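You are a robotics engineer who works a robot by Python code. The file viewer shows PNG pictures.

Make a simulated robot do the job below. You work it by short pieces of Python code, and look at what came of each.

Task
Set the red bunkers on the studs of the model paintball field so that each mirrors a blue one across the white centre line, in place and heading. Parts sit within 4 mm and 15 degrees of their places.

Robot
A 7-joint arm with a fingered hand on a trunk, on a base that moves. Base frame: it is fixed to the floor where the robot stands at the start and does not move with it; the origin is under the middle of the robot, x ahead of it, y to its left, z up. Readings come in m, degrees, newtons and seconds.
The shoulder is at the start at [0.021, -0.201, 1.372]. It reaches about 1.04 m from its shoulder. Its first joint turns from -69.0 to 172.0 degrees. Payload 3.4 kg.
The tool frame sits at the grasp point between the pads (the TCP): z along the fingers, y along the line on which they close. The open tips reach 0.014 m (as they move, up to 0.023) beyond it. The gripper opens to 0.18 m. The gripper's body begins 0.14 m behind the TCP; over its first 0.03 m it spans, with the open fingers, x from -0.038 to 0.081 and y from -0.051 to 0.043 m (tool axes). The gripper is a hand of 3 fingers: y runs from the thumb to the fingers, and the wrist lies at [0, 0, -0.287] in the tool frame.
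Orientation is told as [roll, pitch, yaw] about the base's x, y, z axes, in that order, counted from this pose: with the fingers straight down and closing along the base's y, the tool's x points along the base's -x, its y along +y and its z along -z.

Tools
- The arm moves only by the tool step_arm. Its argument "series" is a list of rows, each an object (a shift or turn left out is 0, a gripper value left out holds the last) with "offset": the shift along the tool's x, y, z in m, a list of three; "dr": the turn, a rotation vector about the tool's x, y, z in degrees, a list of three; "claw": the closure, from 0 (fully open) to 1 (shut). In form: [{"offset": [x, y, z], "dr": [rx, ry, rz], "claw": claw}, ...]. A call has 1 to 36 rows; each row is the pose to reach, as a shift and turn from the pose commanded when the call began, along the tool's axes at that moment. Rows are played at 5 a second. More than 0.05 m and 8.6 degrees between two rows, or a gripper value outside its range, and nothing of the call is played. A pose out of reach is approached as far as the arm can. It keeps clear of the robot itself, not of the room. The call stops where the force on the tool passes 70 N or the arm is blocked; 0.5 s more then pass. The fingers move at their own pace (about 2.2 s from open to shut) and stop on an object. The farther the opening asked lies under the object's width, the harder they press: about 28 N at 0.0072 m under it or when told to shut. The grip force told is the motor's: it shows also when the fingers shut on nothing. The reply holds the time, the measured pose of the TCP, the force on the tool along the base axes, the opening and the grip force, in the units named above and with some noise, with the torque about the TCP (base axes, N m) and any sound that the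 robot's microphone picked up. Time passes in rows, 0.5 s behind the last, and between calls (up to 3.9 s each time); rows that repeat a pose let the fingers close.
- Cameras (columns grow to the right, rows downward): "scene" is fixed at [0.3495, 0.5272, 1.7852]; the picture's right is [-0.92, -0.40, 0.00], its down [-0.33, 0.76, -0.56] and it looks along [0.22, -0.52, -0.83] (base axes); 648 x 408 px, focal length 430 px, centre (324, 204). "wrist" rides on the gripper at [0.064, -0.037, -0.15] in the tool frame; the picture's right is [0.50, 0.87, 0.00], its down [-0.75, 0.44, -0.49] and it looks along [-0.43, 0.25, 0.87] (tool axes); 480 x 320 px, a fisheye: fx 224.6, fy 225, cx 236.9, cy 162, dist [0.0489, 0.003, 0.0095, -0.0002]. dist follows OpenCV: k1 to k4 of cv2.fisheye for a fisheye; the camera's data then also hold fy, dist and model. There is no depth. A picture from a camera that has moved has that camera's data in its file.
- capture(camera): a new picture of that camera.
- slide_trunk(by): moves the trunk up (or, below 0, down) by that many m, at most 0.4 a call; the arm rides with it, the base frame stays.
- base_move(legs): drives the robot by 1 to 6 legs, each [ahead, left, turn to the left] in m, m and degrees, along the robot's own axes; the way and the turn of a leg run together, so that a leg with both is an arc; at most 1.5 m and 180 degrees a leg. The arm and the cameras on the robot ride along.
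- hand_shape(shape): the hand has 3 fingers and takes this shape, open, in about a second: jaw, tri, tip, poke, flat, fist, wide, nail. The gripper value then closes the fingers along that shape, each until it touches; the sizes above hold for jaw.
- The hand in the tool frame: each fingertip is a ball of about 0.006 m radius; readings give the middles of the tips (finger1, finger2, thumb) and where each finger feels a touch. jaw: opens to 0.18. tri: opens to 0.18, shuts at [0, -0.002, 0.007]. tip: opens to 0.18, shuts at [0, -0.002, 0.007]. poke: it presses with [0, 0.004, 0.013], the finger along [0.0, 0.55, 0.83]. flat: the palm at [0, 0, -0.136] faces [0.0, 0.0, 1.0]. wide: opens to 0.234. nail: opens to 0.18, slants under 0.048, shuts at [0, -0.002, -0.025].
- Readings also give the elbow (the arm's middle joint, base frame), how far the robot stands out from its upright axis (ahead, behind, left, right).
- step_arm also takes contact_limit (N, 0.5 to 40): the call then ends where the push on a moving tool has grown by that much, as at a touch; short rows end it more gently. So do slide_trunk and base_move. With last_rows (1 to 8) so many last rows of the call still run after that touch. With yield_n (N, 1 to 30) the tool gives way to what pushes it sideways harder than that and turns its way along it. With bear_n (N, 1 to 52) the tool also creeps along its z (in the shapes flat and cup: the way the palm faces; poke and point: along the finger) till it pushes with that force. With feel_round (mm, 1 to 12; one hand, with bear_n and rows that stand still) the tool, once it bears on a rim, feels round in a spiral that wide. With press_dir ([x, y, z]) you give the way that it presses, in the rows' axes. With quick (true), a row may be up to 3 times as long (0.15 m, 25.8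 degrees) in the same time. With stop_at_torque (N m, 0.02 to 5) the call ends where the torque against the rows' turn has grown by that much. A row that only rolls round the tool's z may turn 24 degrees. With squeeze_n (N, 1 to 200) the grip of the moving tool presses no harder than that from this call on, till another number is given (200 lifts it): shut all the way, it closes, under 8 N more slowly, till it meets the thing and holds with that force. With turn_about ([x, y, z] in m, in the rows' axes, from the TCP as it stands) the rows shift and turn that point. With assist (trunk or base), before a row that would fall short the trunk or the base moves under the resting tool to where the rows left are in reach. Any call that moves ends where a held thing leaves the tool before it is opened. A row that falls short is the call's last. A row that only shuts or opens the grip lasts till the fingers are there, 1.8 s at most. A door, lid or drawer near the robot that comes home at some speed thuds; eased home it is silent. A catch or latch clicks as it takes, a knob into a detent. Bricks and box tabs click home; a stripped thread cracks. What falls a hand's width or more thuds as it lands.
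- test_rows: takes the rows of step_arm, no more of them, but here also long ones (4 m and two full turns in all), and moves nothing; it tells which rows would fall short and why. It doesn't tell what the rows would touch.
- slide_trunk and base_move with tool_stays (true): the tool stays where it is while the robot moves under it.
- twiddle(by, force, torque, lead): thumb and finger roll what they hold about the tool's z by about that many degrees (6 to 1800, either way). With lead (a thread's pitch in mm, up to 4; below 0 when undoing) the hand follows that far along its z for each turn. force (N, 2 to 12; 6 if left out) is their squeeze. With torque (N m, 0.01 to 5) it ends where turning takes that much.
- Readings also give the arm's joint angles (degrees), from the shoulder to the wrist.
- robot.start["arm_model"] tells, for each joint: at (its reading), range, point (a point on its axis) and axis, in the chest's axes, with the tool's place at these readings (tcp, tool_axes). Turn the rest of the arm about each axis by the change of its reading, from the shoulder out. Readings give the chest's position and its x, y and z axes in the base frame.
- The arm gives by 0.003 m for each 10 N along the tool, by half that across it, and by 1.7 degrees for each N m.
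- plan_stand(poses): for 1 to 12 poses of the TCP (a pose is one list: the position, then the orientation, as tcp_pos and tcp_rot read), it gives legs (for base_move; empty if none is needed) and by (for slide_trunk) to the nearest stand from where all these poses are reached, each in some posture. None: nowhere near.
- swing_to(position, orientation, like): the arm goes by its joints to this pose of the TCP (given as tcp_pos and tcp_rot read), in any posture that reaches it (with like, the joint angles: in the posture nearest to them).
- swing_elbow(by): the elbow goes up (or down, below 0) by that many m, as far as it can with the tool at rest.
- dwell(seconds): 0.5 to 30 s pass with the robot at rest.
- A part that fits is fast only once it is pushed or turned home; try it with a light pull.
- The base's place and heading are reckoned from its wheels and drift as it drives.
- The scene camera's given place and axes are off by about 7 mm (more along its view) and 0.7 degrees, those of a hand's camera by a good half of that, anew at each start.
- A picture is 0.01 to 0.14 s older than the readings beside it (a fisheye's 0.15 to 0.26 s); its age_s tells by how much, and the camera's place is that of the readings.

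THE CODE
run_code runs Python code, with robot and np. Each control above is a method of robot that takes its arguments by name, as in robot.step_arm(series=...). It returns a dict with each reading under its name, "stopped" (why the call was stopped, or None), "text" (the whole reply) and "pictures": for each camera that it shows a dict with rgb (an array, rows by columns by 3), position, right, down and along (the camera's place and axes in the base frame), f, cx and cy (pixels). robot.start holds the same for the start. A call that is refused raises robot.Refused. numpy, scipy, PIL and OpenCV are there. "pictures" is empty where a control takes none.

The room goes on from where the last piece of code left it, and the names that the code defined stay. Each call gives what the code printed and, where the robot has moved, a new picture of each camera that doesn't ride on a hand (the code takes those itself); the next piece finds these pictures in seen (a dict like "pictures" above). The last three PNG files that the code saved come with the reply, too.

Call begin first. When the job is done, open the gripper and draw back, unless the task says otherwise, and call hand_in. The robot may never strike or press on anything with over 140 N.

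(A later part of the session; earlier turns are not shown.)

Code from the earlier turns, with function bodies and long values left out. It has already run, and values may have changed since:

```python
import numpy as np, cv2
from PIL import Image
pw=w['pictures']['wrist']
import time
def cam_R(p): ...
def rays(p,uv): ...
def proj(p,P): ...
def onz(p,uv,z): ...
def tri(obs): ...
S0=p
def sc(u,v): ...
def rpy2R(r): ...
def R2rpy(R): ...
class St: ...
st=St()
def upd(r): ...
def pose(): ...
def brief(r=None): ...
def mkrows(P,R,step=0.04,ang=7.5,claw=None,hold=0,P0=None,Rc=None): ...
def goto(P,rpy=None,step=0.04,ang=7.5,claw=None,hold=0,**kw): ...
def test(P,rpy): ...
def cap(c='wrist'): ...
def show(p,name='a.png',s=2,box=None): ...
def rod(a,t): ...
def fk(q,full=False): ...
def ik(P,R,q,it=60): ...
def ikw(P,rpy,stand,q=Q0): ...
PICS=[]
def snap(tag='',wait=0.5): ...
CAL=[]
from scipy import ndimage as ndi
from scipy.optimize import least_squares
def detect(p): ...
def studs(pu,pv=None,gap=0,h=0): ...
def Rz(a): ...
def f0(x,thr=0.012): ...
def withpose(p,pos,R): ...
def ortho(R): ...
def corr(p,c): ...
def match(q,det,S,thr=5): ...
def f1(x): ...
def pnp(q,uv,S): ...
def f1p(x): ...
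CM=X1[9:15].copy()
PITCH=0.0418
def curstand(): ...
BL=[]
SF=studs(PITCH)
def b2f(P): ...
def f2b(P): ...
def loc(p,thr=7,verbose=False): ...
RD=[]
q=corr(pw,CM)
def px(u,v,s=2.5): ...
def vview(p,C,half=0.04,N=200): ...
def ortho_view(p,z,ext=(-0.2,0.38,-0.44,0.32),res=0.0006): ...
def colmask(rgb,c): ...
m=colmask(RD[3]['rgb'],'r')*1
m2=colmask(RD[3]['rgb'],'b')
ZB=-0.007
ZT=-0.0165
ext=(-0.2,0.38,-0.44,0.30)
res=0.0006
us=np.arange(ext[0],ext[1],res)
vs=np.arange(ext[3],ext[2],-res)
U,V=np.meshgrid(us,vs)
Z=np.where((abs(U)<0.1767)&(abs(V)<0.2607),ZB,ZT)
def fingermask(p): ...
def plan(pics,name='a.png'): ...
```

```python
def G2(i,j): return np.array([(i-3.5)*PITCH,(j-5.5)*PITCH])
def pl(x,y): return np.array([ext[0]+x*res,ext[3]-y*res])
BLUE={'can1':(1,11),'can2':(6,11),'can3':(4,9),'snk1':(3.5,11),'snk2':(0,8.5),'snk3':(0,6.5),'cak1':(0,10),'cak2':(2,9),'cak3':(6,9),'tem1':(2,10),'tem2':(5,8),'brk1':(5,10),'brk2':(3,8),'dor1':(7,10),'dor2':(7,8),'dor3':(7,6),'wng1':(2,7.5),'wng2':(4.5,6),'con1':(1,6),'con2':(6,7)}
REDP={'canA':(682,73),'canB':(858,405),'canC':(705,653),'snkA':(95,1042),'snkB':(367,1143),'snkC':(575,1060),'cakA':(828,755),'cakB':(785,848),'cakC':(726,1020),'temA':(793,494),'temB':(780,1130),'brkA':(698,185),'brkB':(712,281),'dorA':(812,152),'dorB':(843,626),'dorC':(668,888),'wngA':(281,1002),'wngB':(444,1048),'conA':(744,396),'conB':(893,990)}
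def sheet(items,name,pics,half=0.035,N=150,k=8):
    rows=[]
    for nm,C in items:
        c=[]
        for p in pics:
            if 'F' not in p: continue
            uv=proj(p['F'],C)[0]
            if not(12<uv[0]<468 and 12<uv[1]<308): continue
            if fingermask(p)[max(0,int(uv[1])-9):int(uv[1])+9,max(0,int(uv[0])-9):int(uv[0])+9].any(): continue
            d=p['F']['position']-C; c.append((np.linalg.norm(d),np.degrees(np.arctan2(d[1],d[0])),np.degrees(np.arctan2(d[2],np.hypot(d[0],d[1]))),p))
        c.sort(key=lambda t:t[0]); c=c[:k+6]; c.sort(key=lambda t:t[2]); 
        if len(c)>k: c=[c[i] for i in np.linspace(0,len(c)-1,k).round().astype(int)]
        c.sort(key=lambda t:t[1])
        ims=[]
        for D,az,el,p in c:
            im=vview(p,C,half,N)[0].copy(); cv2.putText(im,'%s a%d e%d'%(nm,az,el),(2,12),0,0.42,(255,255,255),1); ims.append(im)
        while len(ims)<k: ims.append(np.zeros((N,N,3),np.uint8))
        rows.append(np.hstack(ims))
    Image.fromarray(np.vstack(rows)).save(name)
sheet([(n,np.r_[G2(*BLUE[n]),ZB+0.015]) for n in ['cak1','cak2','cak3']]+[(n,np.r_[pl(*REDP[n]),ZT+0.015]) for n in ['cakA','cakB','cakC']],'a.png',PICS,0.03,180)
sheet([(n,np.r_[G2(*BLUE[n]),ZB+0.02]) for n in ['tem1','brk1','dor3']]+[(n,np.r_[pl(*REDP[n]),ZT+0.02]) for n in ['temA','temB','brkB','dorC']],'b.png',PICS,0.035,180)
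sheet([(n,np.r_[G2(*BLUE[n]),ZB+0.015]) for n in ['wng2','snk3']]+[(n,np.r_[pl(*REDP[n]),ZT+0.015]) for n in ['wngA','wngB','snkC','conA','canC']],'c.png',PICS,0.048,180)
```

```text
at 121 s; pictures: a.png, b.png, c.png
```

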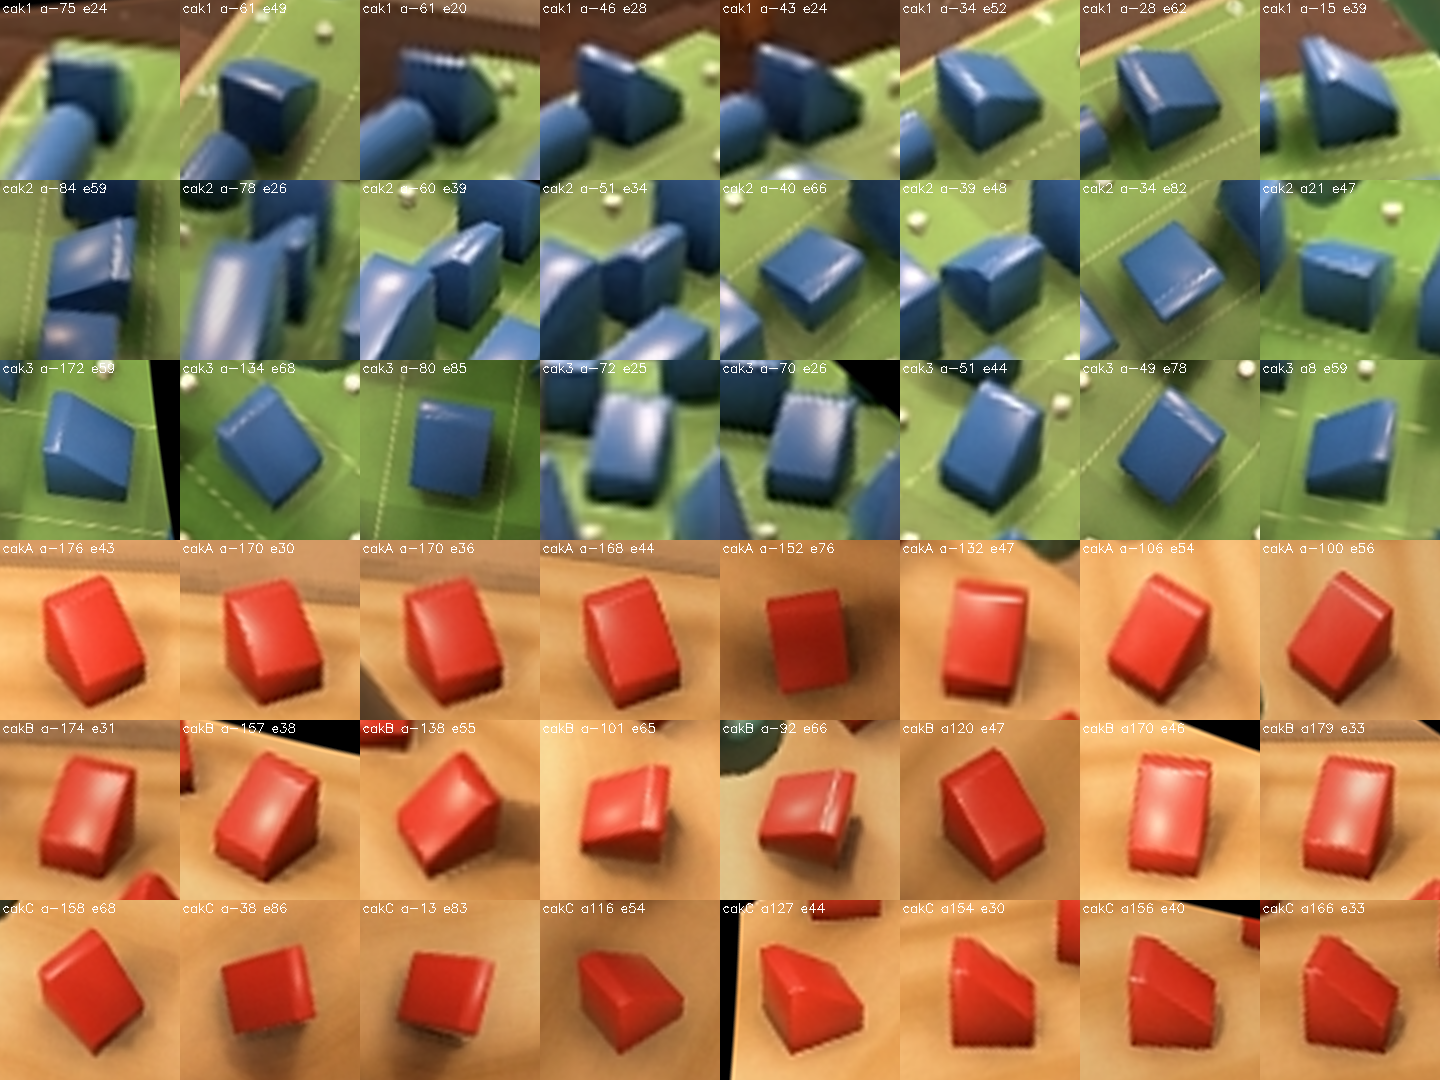

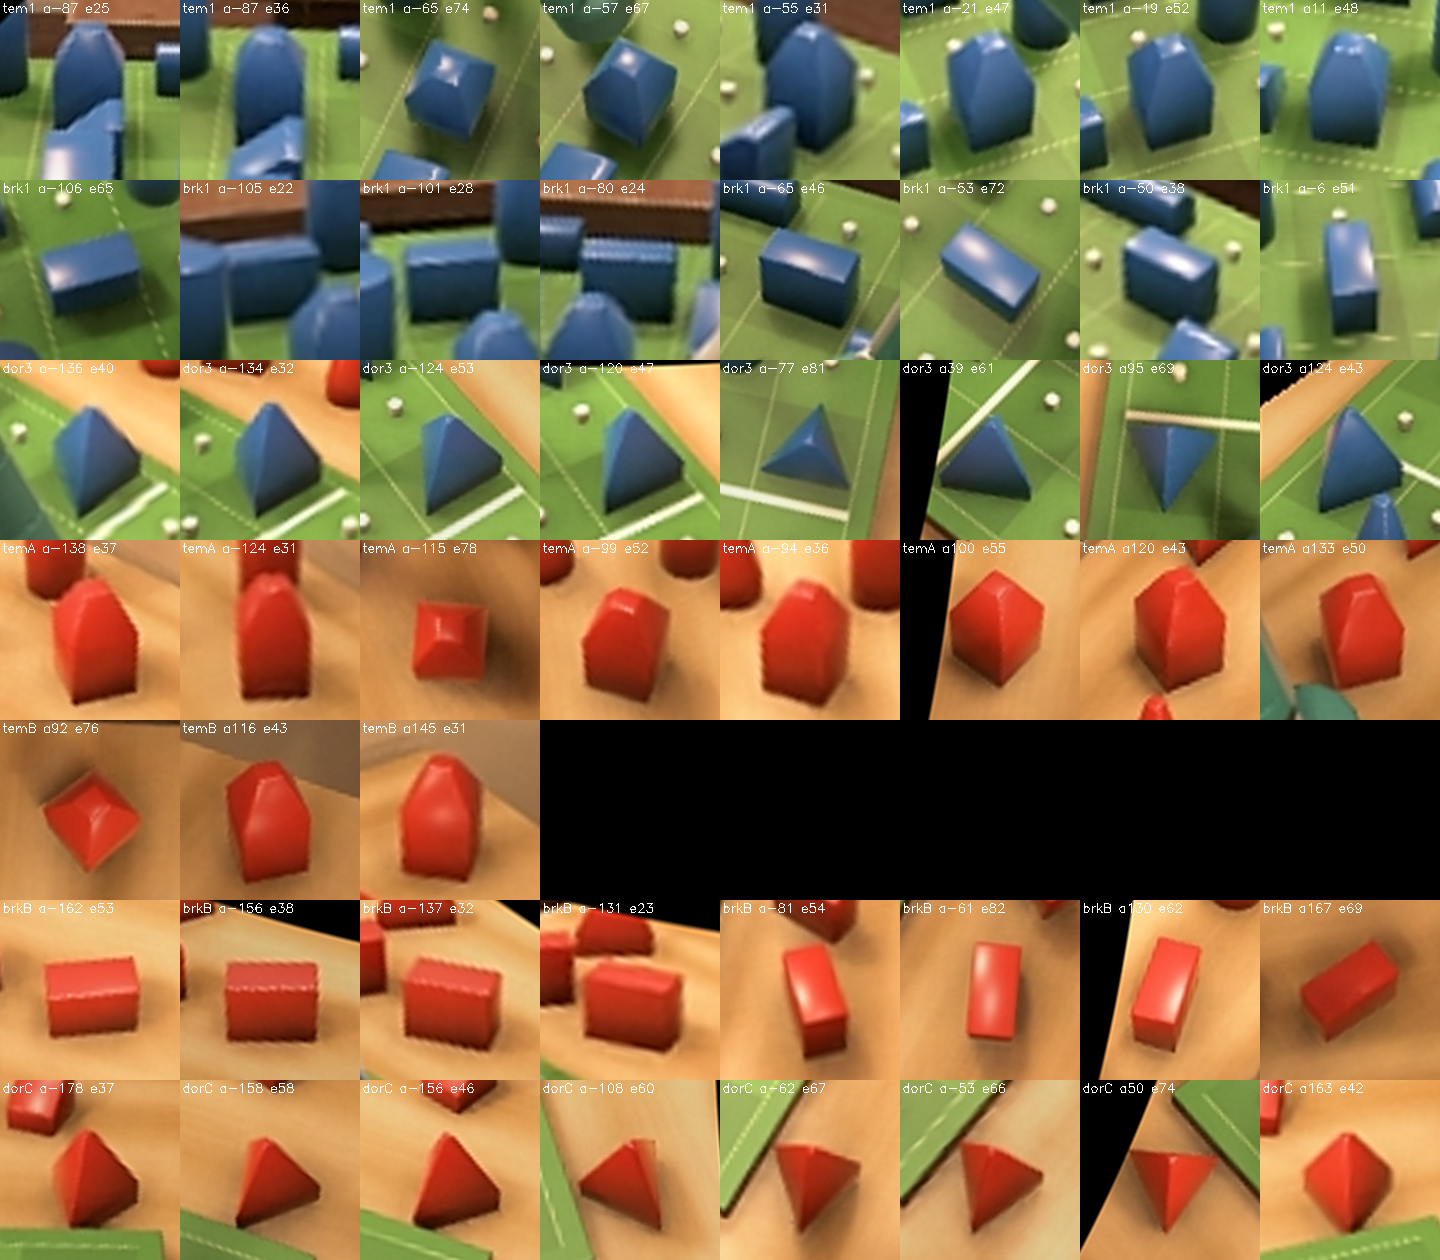

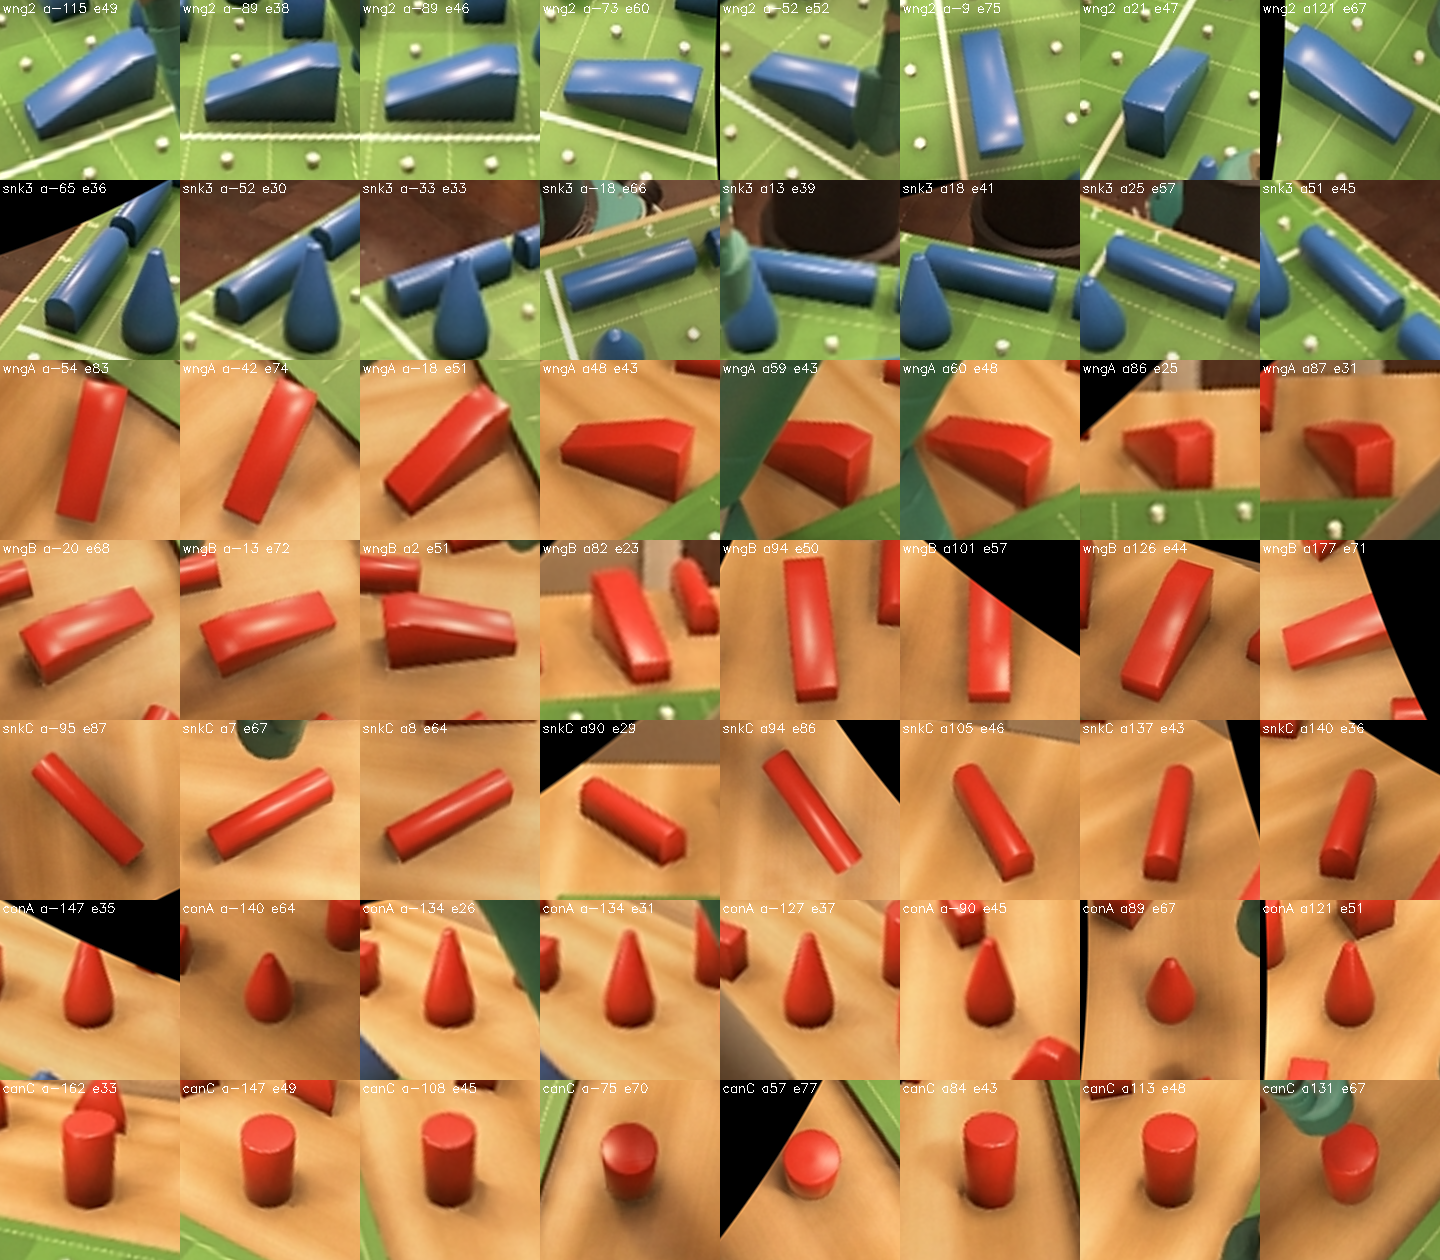

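```python
from scipy.spatial import ConvexHull
def ring(r,z,n=32,a0=0): 
    a=np.radians(a0)+np.arange(n)*2*np.pi/n; return np.c_[r*np.cos(a),r*np.sin(a),np.full(n,z)]
def ext_y(prof,w): return np.array([(x,s*w/2,z) for x,z in prof for s in(-1,1)])
def verts(kind,d):
    d=np.array(d)/1000
    if kind=='can': return np.r_[ring(d[0],0),ring(d[0],d[1])]
    if kind=='con': return np.r_[ring(d[0],0),ring(d[0],d[1]),ring(d[2],d[3],12)]
    if kind=='tem': return np.r_[ring(d[0]/2**.5,0,4,45),ring(d[0]/2**.5,d[1],4,45),ring(d[2]/2**.5,d[3],4,45)]
    if kind=='dor': return np.r_[ring(d[0],0,3),ring(d[0],d[1],3),ring(d[2],d[3],3)]
    if kind=='brk': return ext_y([(-d[0]/2,0),(d[0]/2,0),(d[0]/2,d[2]),(-d[0]/2,d[2])],d[1])
    if kind in('cak','wng'): return ext_y([(-d[0]/2,0),(d[0]/2,0),(d[0]/2,d[3]),(d[0]/2-d[4],d[3]),(-d[0]/2,d[2])],d[1])  # high end +x
    if kind=='snk':
        a=np.linspace(0,np.pi,9); pr=[(d[1]/2,0),(-d[1]/2,0)]+[(d[1]/2*np.cos(t),d[2]+(d[3]-d[2])*np.sin(t)) for t in a]
        return np.array([(s*d[0]/2,y,z) for y,z in pr for s in(-1,1)])
DIM={'can':[13.5,47],'con':[13.5,8,3,50],'tem':[27,22,9,43],'dor':[21,5,3,33],'brk':[35,18,22],'cak':[27,23,9,28,5],'wng':[68,21,9,31,14],'snk':[75,17,9,17]}
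def feat(p,c):
    key='ft'+c
    if key not in p:
        a=p['rgb'].astype(np.float32)
        p[key]=(a[...,1]-0.40*a[...,0]) if c=='r' else (0.5*a[...,1]+0.5*a[...,0]-0.55*a[...,2])
    return p[key]
def silh(q,W,sp=2.0):
    # outline samples: vertex index pairs + t
    o=q['position']; a=W.mean(0)-o; a/=np.linalg.norm(a); r=np.cross(a,[0.3,0.1,1]); r/=np.linalg.norm(r); dn=np.cross(a,r)
    D=W-o; xy=np.c_[D@r,D@dn]/(D@a)[:,None]; h=ConvexHull(xy).vertices
    uv=proj(q,W); cen=uv[h].mean(0); A=[];B=[];T=[];N=[]
    carry=0
    for i,j in zip(h,np.roll(h,-1)):
        L=np.linalg.norm(uv[j]-uv[i])
        if L<0.3: continue
        n=max(1,int(round(L/sp)))
        e=(uv[j]-uv[i])/L; nn=np.array([e[1],-e[0]]); 
        if nn@((uv[i]+uv[j])/2-cen)<0: nn=-nn
        for k in range(n):
            t=(k+.5)/n
            if L>8 and min(t,1-t)*L<1.5: continue
            A.append(i);B.append(j);T.append(t);N.append(nn)
    return np.array(A),np.array(B),np.array(T),np.array(N)
def edges(p,q,W,c,rng=4,fm=None):
    A,B,T,N=silh(q,W); P=W[A]*(1-T[:,None])+W[B]*T[:,None]; uv=proj(q,P)
    s=np.arange(-rng-3,rng+3.01,0.25); X=(uv[:,None]+s[None,:,None]*N[:,None]).astype(np.float32)
    F=cv2.remap(feat(p,c),X[...,0],X[...,1],cv2.INTER_LINEAR,borderMode=cv2.BORDER_REPLICATE)
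    RGB=cv2.remap(p['rgb'],X[...,0],X[...,1],cv2.INTER_LINEAR).astype(float)
    g=ndi.gaussian_filter1d(F,3,axis=1,order=1)
    ins=(RGB[...,1]<0.5*RGB[...,0]) if c=='r' else (RGB[...,2]>RGB[...,0]*1.1)&(RGB[...,2]>RGB[...,1]*0.95)
    out=(RGB[...,1]>0.5*RGB[...,0]) if c=='r' else (RGB[...,2]<RGB[...,1]*0.8)
    valid=np.roll(ins,9,1)&np.roll(out,-10,1); valid[:,:12]=False; valid[:,-12:]=False
    pk=(g>=np.roll(g,1,1))&(g>np.roll(g,-1,1))
    sc_=g*valid*pk*np.exp(-s**2/(2*(rng*1.2)**2)); k=sc_.argmax(1); ii=np.arange(len(k)); ok=sc_[ii,k]>0.7
    k=np.clip(k,1,len(s)-2); den=g[ii,k-1]-2*g[ii,k]+g[ii,k+1]; off=s[k]+0.25*0.5*(g[ii,k-1]-g[ii,k+1])/np.where(abs(den)<1e-9,-1e-9,den)
    E=uv+off[:,None]*N
    H,Wd=p['rgb'].shape[:2]
    ok&=(E[:,0]>3)&(E[:,0]<Wd-4)&(E[:,1]>3)&(E[:,1]<H-4)
    if fm is not None: ok&=~fm[np.clip(E[:,1].round().astype(int),0,H-1),np.clip(E[:,0].round().astype(int),0,Wd-1)]
    return A[ok],B[ok],T[ok],N[ok],E[ok],len(ok)
def place(V,ps): return V@Rz(ps[2]).T+[ps[0]/1000,ps[1]/1000,ps[3]/1000]
def goodviews(C,pics,k=10):
    c=[]
    for p in pics:
        if 'F' not in p: continue
        uv=proj(p['F'],C)[0]
        if not(8<uv[0]<472 and 8<uv[1]<312): continue
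        if 'fm' not in p: p['fm']=fingermask(p)
        if p['fm'][int(uv[1]),int(uv[0])]: continue
        c.append((np.linalg.norm(p['F']['position']-C),len(c),p))
    c.sort(); return [t[2] for t in c[:k]]
def fitgroup(kind,objs,pics,freedim=True,its=(5,4,3,2,2),k=10):
    # objs: name -> [u,v,theta,z] mm/deg ; colour from name
    names=list(objs); d=np.array(DIM[kind],float); d0=d.copy(); nd=len(d)
    for rng in its:
        obs=[]
        for oi,n in enumerate(names):
            W=place(verts(kind,d),objs[n]); c='b' if n[3].isdigit() else 'r'
            for p in goodviews(W.mean(0),pics,k):
                e=edges(p,p['F'],W,c,rng,p['fm'])
                if len(e[0])>3: obs.append((oi,p['F'],e))
        x0=np.r_[d,np.concatenate([objs[n][:3] for n in names]),0.]
        def f(x):
            V=verts(kind,x[:nd]); Ws=[place(V,np.r_[x[nd+3*i:nd+3*i+3],objs[n][3]]) for i,n in enumerate(names)]; r=[]
            for oi,q,(A,B,T,N,E,_) in obs:
                W=Ws[oi]; r.append(((proj(q,W[A]*(1-T[:,None])+W[B]*T[:,None])-E)*N).sum(1))
            return np.r_[np.concatenate(r),(x[:nd]-d0)*(0.1 if freedim else 100),(x[nd:]-x0[nd:])*0.02]
        s=least_squares(f,x0,loss='soft_l1',f_scale=0.4,max_nfev=15); d=s.x[:nd]
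        for i,n in enumerate(names): objs[n]=np.r_[s.x[nd+3*i:nd+3*i+3],objs[n][3]]
    if freedim: DIM[kind]=list(d)
    print(kind,d.round(1),'mad %.2f'%np.median(abs(s.fun)),len(s.fun))
    for n in names: print('   ',n,objs[n].round(1), (objs[n][:2]-G2(*BLUE[n])*1000).round(1) if n in BLUE else '')
    return objs
BH={'snk1':0,'snk2':90,'snk3':90,'cak1':-90,'cak2':0,'cak3':90,'brk1':0,'brk2':90,'dor1':90,'dor2':-90,'dor3':90,'wng1':90,'wng2':0}
RH={'snkA':125,'snkB':90,'snkC':130,'cakA':35,'cakB':-15,'cakC':63,'temA':-28,'temB':45,'brkA':-30,'brkB':115,'dorA':55,'dorB':-5,'dorC':48,'wngA':112,'wngB':-80}
OB={n:np.r_[G2(*BLUE[n])*1000,BH.get(n,0),ZB*1000] for n in BLUE}
OB.update({n:np.r_[pl(*REDP[n])*1000,RH.get(n,0),ZT*1000] for n in REDP})
t0=time.time()
for kind in DIM:
    OB.update(fitgroup(kind,{n:OB[n] for n in OB if n[:3]==kind},PICS))
print(time.time()-t0)
```

```text
can [14.4 45.2] mad 0.33 2040
    can1 [-104.8  230.2   12.4   -7. ] [-0.3  0.3]
    can2 [104.6 230.2 -41.1  -7. ] [0.1 0.3]
    can3 [ 21.1 146.1   7.7  -7. ] [ 0.2 -0.2]
    canA [208.9 257.5  -3.1 -16.5] 
    canB [311.1  55.2 -64.  -16.5] 
    canC [222.2 -91.4 -17.2 -16.5] 
con [13.5 10.9  3.7 50. ] mad 0.22 1375
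    con1 [-104.6   20.9   -9.    -7. ] [-0.1 -0. ]
    con2 [104.5  62.6  -1.1  -7. ] [ 0.  -0.1]
    conA [246.1  62.9   9.1 -16.5] 
    conB [ 332.9 -293.6   13.3  -16.5] 
tem [25.7 30.4 10.1 45.1] mad 0.33 1161
    tem1 [-62.7 188.3  -0.3  -7. ] [-0.   0.2]
    tem2 [ 62.8 104.4  -0.   -7. ] [ 0.1 -0.1]
    temA [273.5  -1.  -29.  -16.5] 
    temB [ 266.3 -373.2   42.6  -16.5] 
dor [20.7 11.4  4.1 37.4] mad 0.29 1936
    dor1 [146.5 188.5  90.4  -7. ] [0.2 0.4]
    dor2 [146.  104.5 -90.   -7. ] [-0.3  0. ]
    dor3 [146.5  21.4  90.4  -7. ] [0.2 0.5]
    dorA [285.1 208.3  51.9 -16.5] 
    dorB [303.9 -77.4  -8.4 -16.5] 
    dorC [ 201.  -232.3   44.7  -16.5] 
brk [35.2 17.3 27.1] mad 0.35 1217
    brk1 [ 62.7 188.3   0.3  -7. ] [-0.   0.2]
    brk2 [-21.1 104.5  89.8  -7. ] [-0.2 -0. ]
    brkA [220.4 187.5 -30.1 -16.5] 
    brkB [228.7 131.2 113.4 -16.5] 
cak [27.4 23.2 11.4 28.3  6.2] mad 0.26 1866
    cak1 [-146.8  188.6  -90.7   -7. ] [-0.5  0.5]
    cak2 [-63.  146.5  -0.6  -7. ] [-0.3  0.2]
    cak3 [104.4 146.4  90.3  -7. ] [-0.1  0.1]
    cakA [ 292.5 -154.9   36.2  -16.5] 
    cakB [ 269.1 -208.7  -18.8  -16.5] 
    cakC [ 235.4 -313.2   62.9  -16.5] 
wng [69.2 21.5 12.3 37.1 15.7] mad 0.32 2014
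    wng1 [-63.   83.5  89.9  -7. ] [-0.3 -0.1]
    wng2 [41.5 20.9 -0.2 -7. ] [-0.3  0. ]
    wngA [ -29.4 -302.9  111.9  -16.5] 
    wngB [  66.1 -327.9  -78.6  -16.5] 
snk [71.1 17.3 12.  20. ] mad 0.22 3085
    snk1 [  0.  230.4  -0.2  -7. ] [0.  0.5]
    snk2 [-147.2  125.3   90.2   -7. ] [-0.9 -0.1]
    snk3 [-147.4   41.2   90.1   -7. ] [-1.1 -0.6]
    snkA [-141.3 -324.4  123.5  -16.5] 
    snkB [  20.2 -384.7   89.1  -16.5] 
    snkC [ 143.8 -335.4  129.2  -16.5] 
21.253348112106323
at 121 s; pictures: none, as the robot has not moved
```

```python
def wire(kind,d=None):
    V=verts(kind,d if d is not None else DIM[kind]); h=ConvexHull(V); E=set()
    for i,s in enumerate(h.simplices):
        for k,nb in enumerate(h.neighbors[i]):
            if h.equations[i,:3]@h.equations[nb,:3]<0.97:
                e=tuple(sorted(np.delete(s,k))); E.add((e,i,nb))
    return V,E,h
def drawobj(im,q,kind,W,s,off=(0,0),col=(255,255,0)):
    h=ConvexHull(W); vis=(h.equations[:,:3]@q['position']+h.equations[:,3])>0; uv=(proj(q,W)-off+.5)*s-.5
    for i,sx in enumerate(h.simplices):
        for k,nb in enumerate(h.neighbors[i]):
            if vis[i] and (not vis[nb] or h.equations[i,:3]@h.equations[nb,:3]<0.97):
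                a,b=np.delete(sx,k); cv2.line(im,tuple((uv[a]*16).astype(int)),tuple((uv[b]*16).astype(int)),col,1,cv2.LINE_AA,4)
def overlay(p,name,names=None,s=3):
    im=cv2.resize(p['rgb'],None,fx=s,fy=s,interpolation=cv2.INTER_CUBIC)
    for n in (names or OB):
        W=place(verts(n[:3],DIM[n[:3]]),OB[n]); drawobj(im,p['F'],n[:3],W,s)
    Image.fromarray(im).save(name)
overlay(RD[-3],'a.png'); overlay(CAL[3],'b.png'); overlay(BL[1],'c.png')
```

```text
at 121 s; pictures: a.png, b.png, c.png
```

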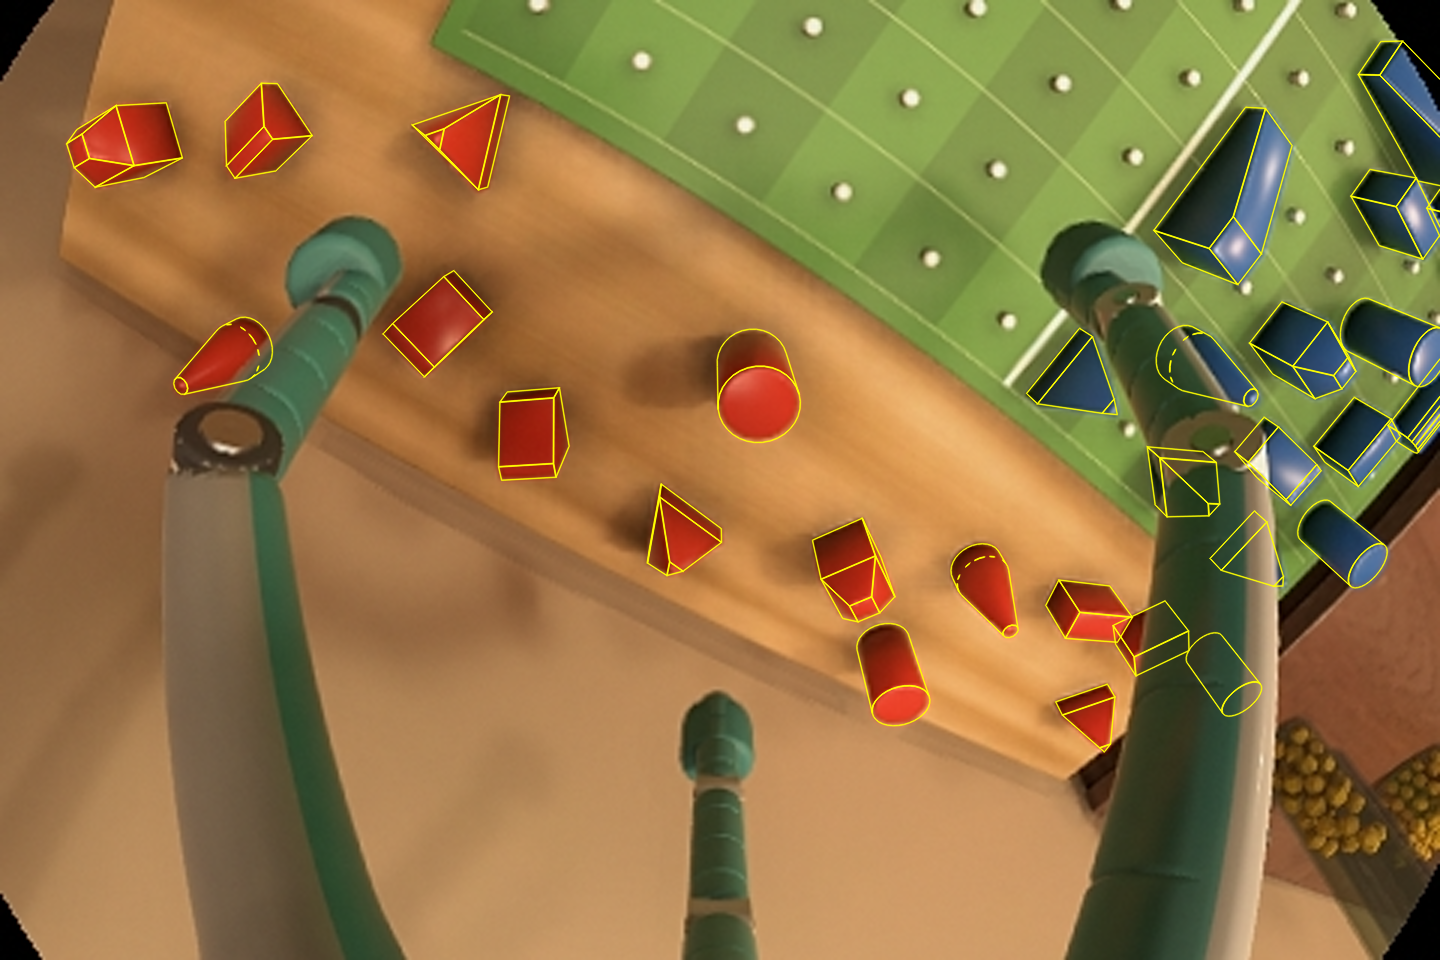

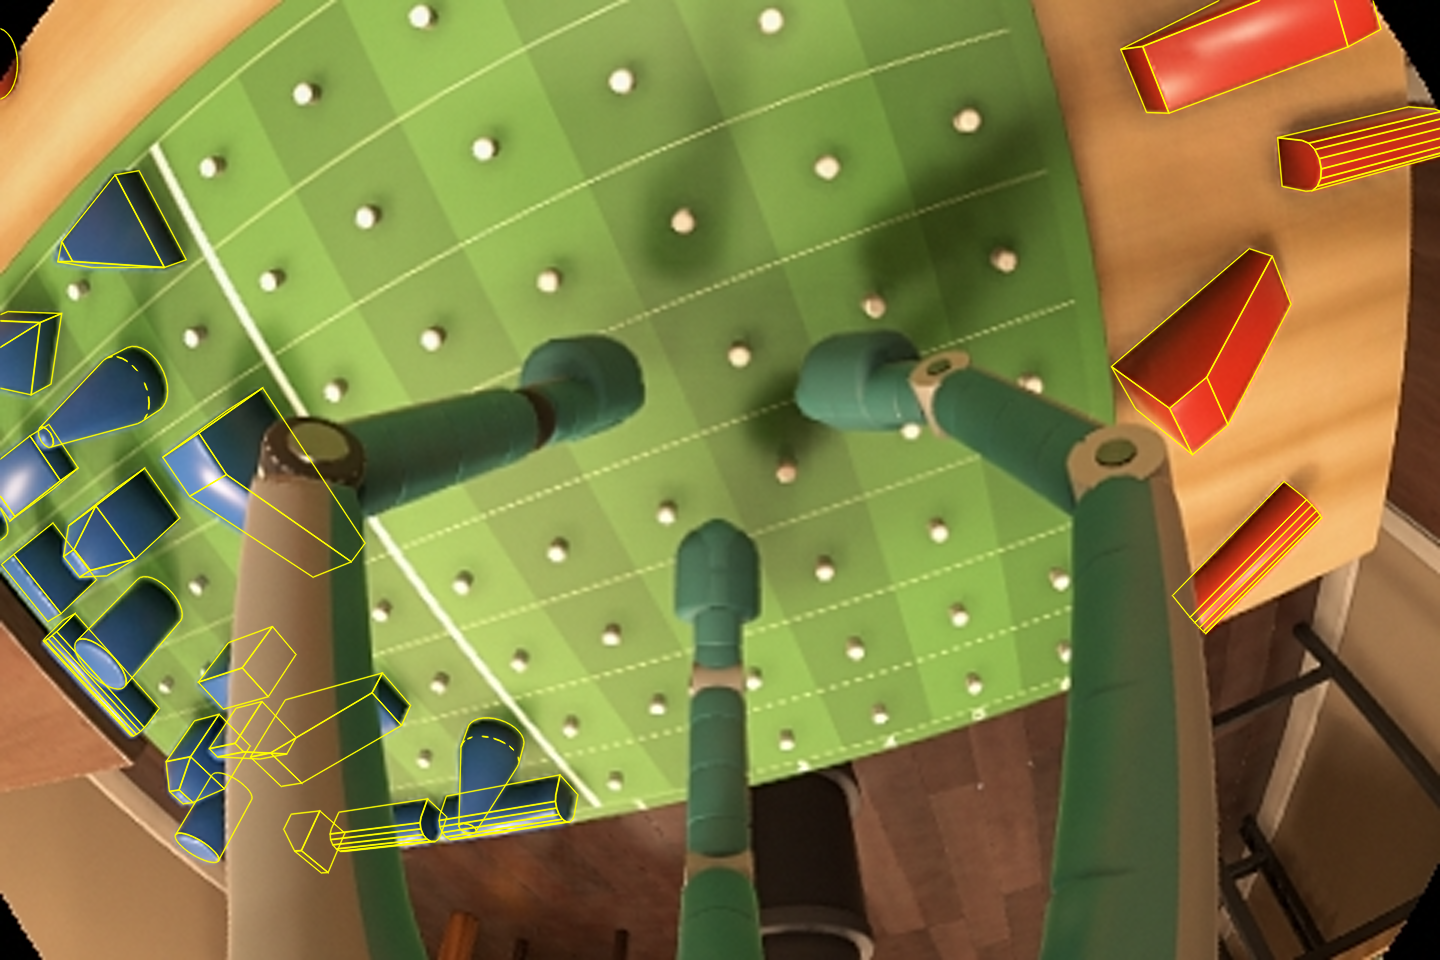

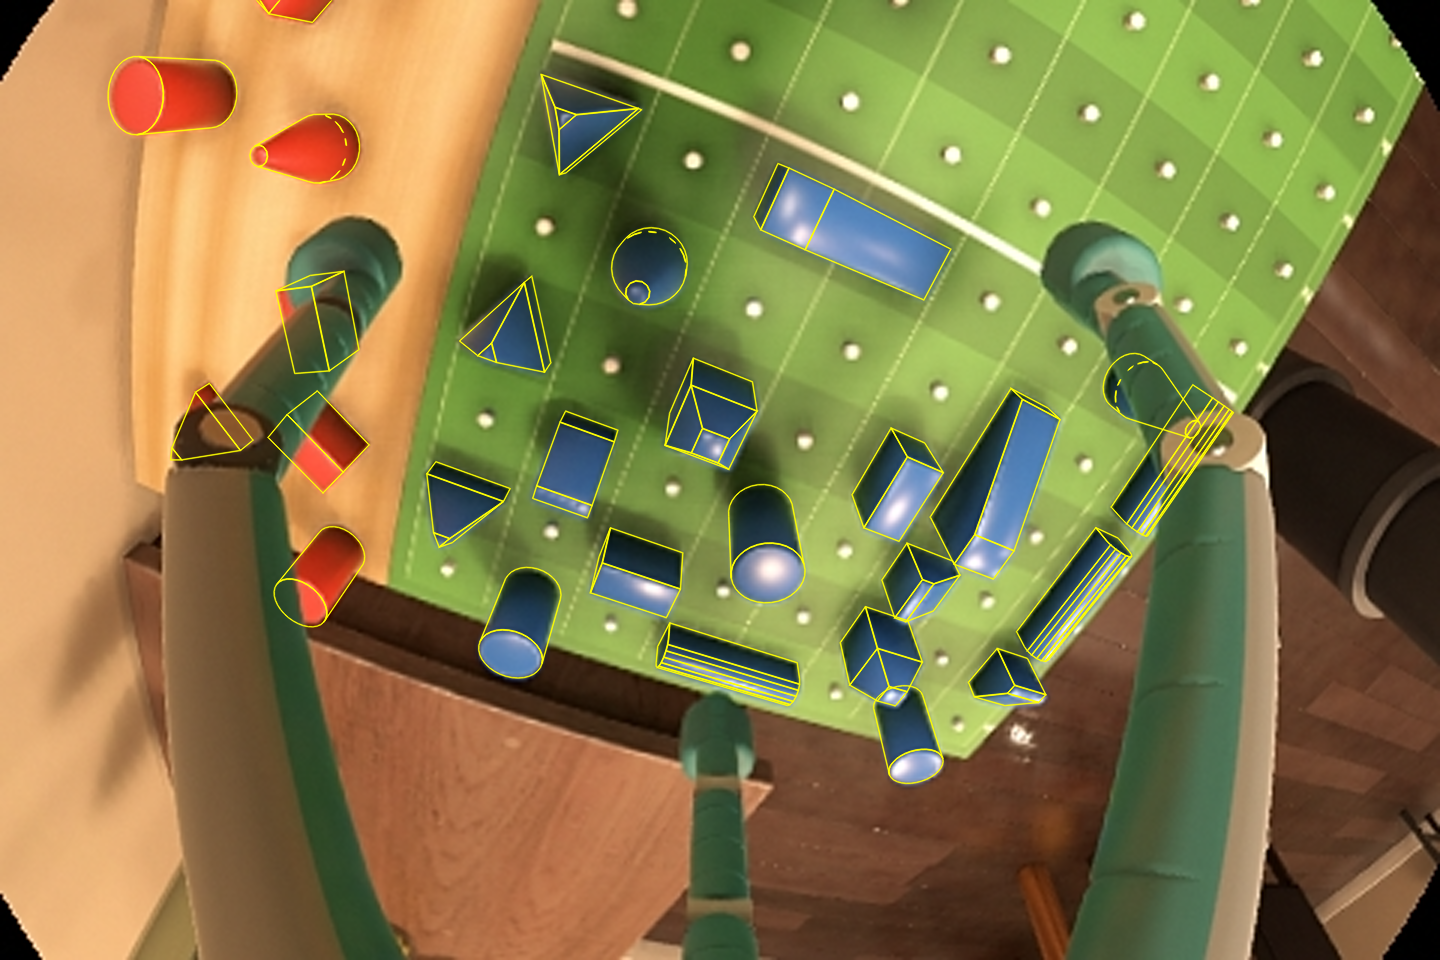

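```python
goto([0.62,0.03,0.98],[0,0,90])
def toolcam(p):
    q=corr(p,CM); R=rpy2R(p['rot']); return withpose(q,R.T@(q['position']-p['tcp']),R.T@cam_R(q))
HP={}
for shp in ['tip','jaw','tri','nail']:
    upd(robot.hand_shape(shape=shp))
    for c in [0.75,0.88]:
        upd(robot.step_arm(series=[{'claw':c}]*2)); p=snap('hand',1.0); HP[shp,c]=p; print(shp,c,p['gap'],p['tips'].tolist())
ims=[]
for k,p in HP.items():
    im=cv2.resize(p['rgb'][70:300,70:410],None,fx=2,fy=2,interpolation=cv2.INTER_CUBIC); q=toolcam(p)
    for t in p['tips']:
        uv=(proj(q,t)[0]-[70,70]+.5)*2; cv2.circle(im,tuple(uv.astype(int)),int(2*225*0.006/np.linalg.norm(t-q['position'])),(255,0,0),1)
    cv2.putText(im,str(k),(5,20),0,0.6,(255,255,255),2); ims.append(im)
Image.fromarray(np.vstack([np.hstack(ims[i:i+2]) for i in (0,2)])).save('a.png')
Image.fromarray(np.vstack([np.hstack(ims[i:i+2]) for i in (4,6)])).save('b.png')
TCAM=toolcam(p); print(TCAM['position'],cam_R(TCAM))
```

```text
tip 0.75 0.0442 [[0.0253, 0.014, 0.008], [-0.0255, 0.0142, 0.0084], [0.0001, -0.0278, 0.0074]]
tip 0.88 0.0219 [[0.0154, 0.009, 0.0071], [-0.0151, 0.0094, 0.0068], [0.0, -0.0173, 0.007]]
jaw 0.75 0.0438 [[0.0256, 0.0142, 0.0071], [-0.0249, 0.0136, 0.0064], [-0.0007, -0.0291, 0.0068]]
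jaw 0.88 0.0208 [[0.0153, 0.0074, 0.0075], [-0.0149, 0.0079, 0.0072], [0.0006, -0.0178, 0.0063]]
tri 0.75 0.0437 [[0.0255, 0.0133, 0.0065], [-0.025, 0.0139, 0.0066], [-0.0002, -0.029, 0.0083]]
tri 0.88 0.0207 [[0.0153, 0.009, 0.007], [-0.0146, 0.0087, 0.0066], [0.0003, -0.0174, 0.0084]]
nail 0.75 0.0445 [[0.0254, 0.0142, -0.0253], [-0.0254, 0.014, -0.0247], [-0.0003, -0.0287, -0.0259]]
nail 0.88 0.0219 [[0.0151, 0.0091, -0.0243], [-0.0139, 0.0084, -0.0244], [0.0005, -0.0165, -0.0244]]
[ 0.0638 -0.0397 -0.1442] [[ 0.503  -0.754  -0.4225]
 [ 0.8643  0.4395  0.2447]
 [ 0.0012 -0.4882  0.8727]]
at 152 s; pictures: scene, a.png, b.png
```

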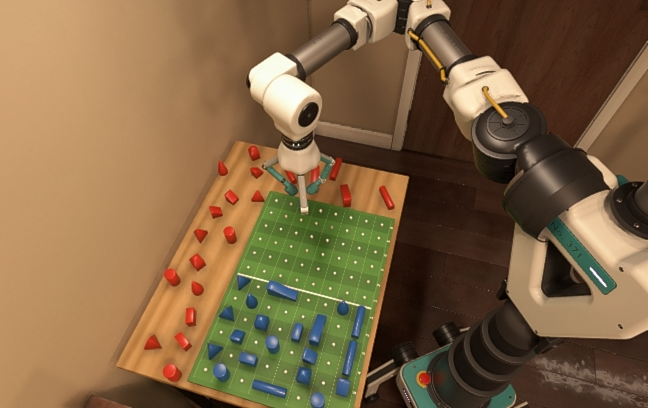

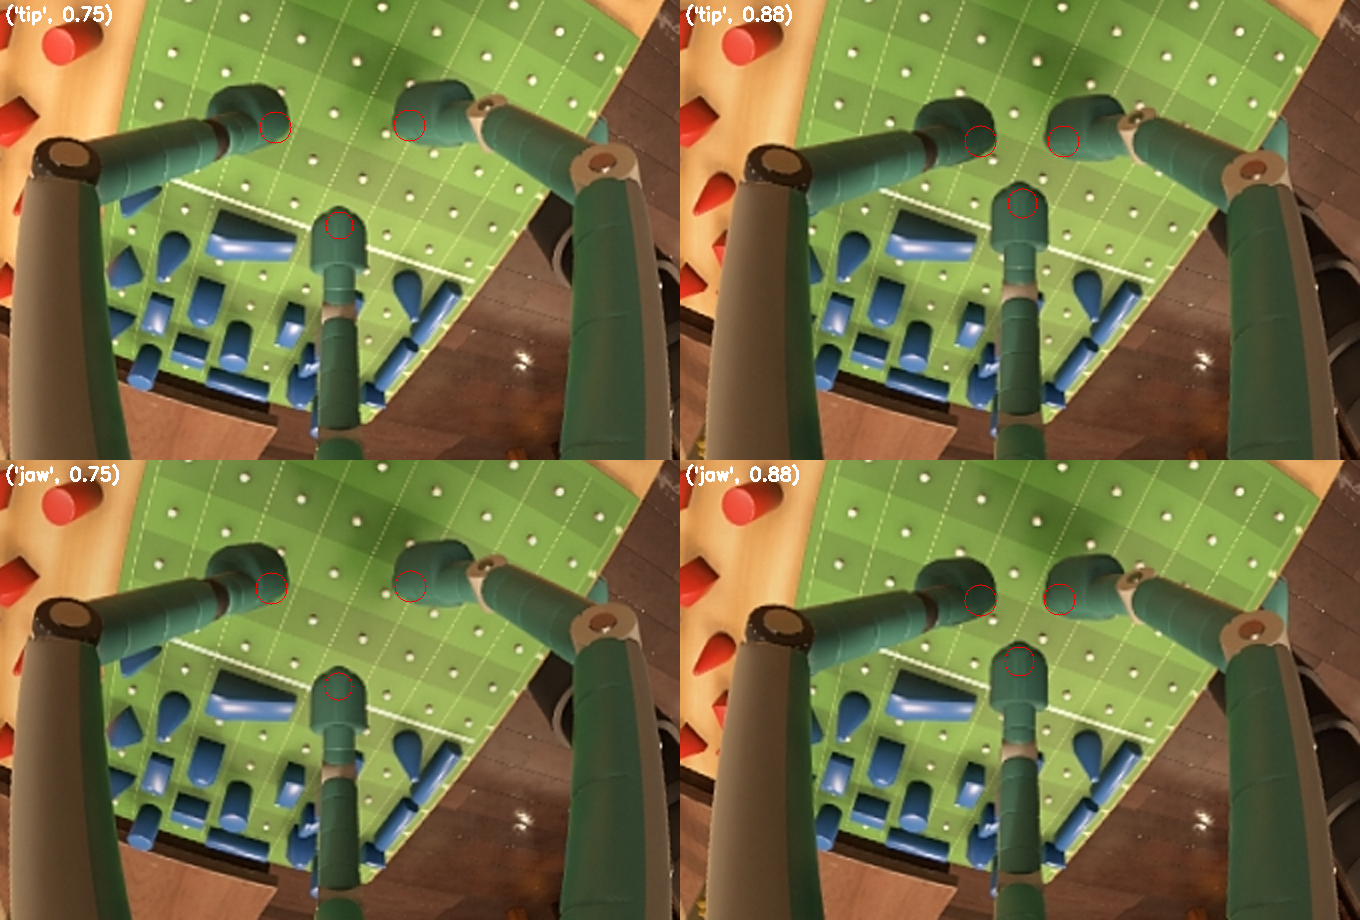

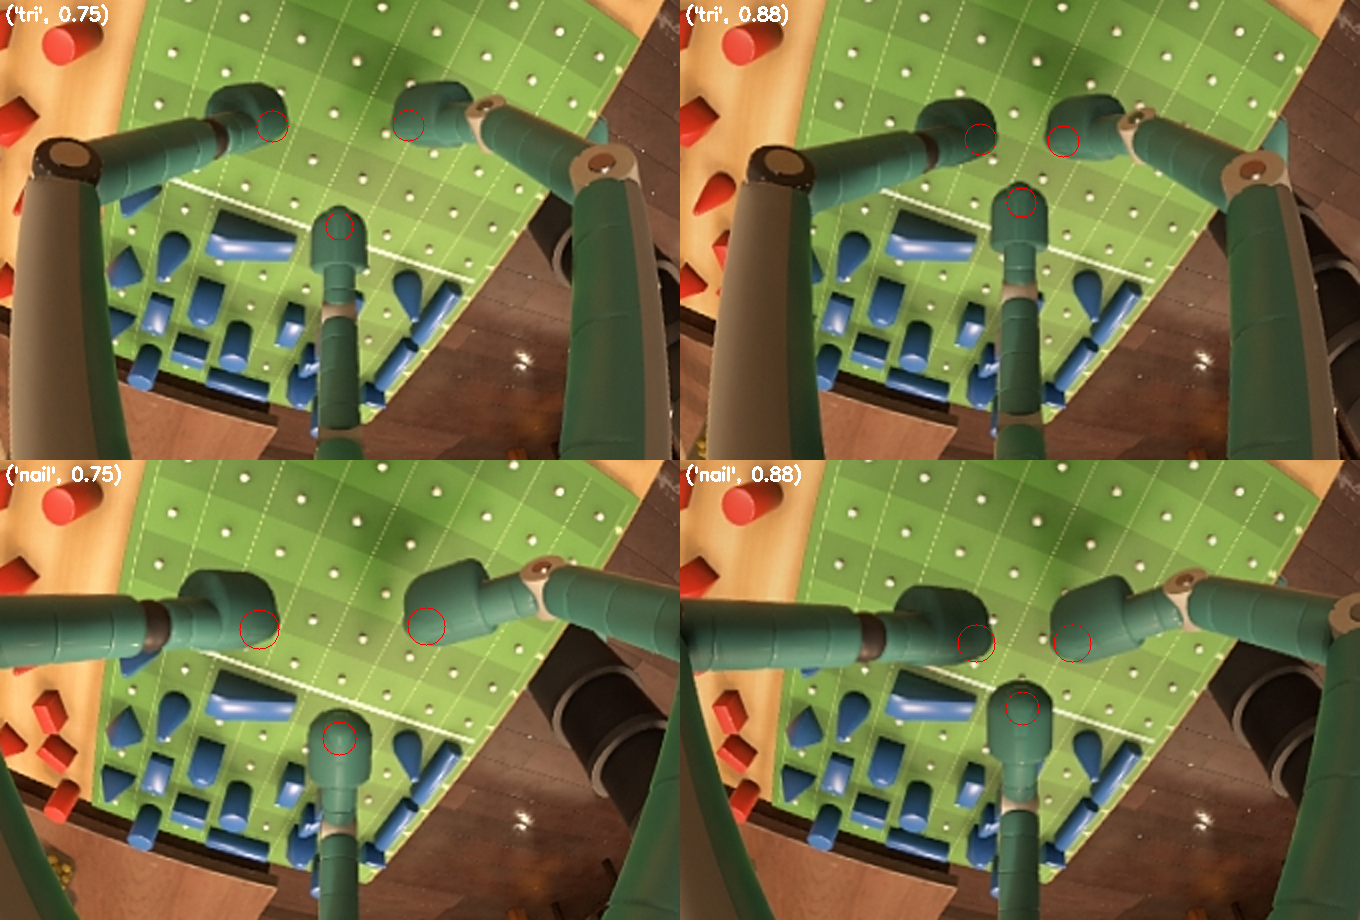

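```python
upd(robot.hand_shape(shape='jaw'))
upd(robot.step_arm(series=[{'claw':0.82}]*2))
Pv=S0['position']+0.33*S0['along']
zt=S0['down']; xt=-S0['along']; yt=np.cross(zt,xt); Rv=ortho(np.c_[xt,yt,zt]); print(Pv,R2rpy(Rv))
q,e=ikw(Pv,R2rpy(Rv),curstand(),st.last['joint angles']); print(q,e)
print(robot.test_rows(series=mkrows(Pv,Rv,0.04,7))['text'])
```

```text
[0.4234 0.3565 1.5126] [ -0.001   55.6886 -66.5959]
[ 170.       46.3965 -147.      113.0467   10.8385   51.1768  172.    ] 0.3151161903568743
would fall short: row 20, 21, 22, 23 (row 20: joint 2, 7 at its end (1 is at the shoulder); short by 0.006 m and 1.0 degrees; another posture of the arm reaches the last pose; with assist the robot looks for a place from which the rows are in reach)
fingertips at the last pose, as now bent (base frame): [[0.426, 0.376, 1.524], [0.434, 0.356, 1.493], [0.4, 0.353, 1.509]]
at 156 s; pictures: scene
```

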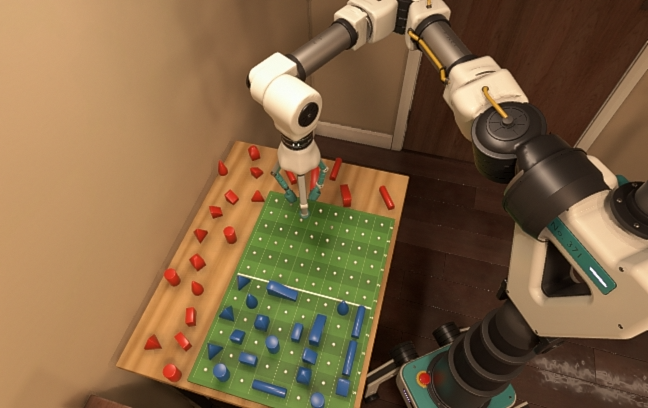

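```python
for a in [60,120,180,240]:
    R=Rv@Rz(a); print(a,R2rpy(R).round(0),robot.test_rows(series=mkrows(Pv,R,0.04,7))['text'].split('\n')[0])
```

```text
60 [ -52.   24. -139.] every row is in reach
120 [ -52.  -24. -175.] every row is in reach
180 [  0. -56. 113.] every row is in reach
240 [ 52. -24.  41.] every row is in reach
at 156 s; pictures: scene
```

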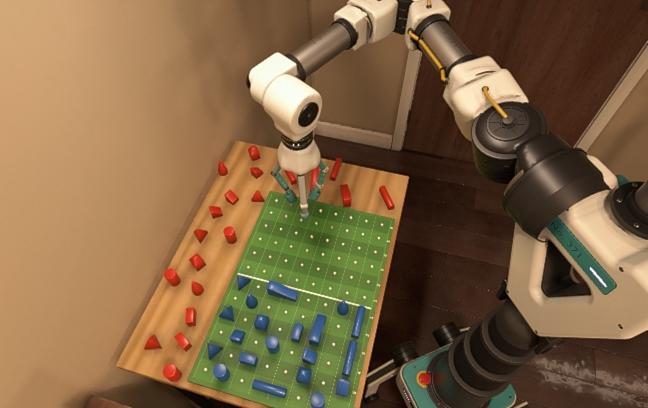

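```python
Jhome=list(st.last['joint angles'])
goto(Pv,Rv@Rz(180)); upd(robot.dwell(seconds=0.5)); brief()
ps=cap('scene'); 
def showtips(ps,name):
    P,R=pose(); box=(214,40,434,260); s=5
    im=cv2.resize(ps['rgb'][box[1]:box[3],box[0]:box[2]],None,fx=s,fy=s,interpolation=cv2.INTER_CUBIC)
    for t in st.last['fingertips']:
        X=P+R@np.array(t); uv=(proj(ps,X)[0]-box[:2]+.5)*s; cv2.circle(im,tuple(uv.astype(int)),int(s*430*0.006/np.linalg.norm(X-ps['position'])),(255,0,0),1)
    Image.fromarray(im).save(name)
showtips(ps,'a.png'); HS=(ps,pose(),st.last['fingertips'])
```

```text
t 160.3 pos [0.4229, 0.3562, 1.514] rot [-0.1, -55.8, 113.5] F [-0.4, -1.5, -0.4] gap 0.032 ff 0.0 J [110.2, 45.9, -44.5, 95.3, -62.2, 88.9, 91.9] stop None
at 160 s; pictures: scene, a.png
```

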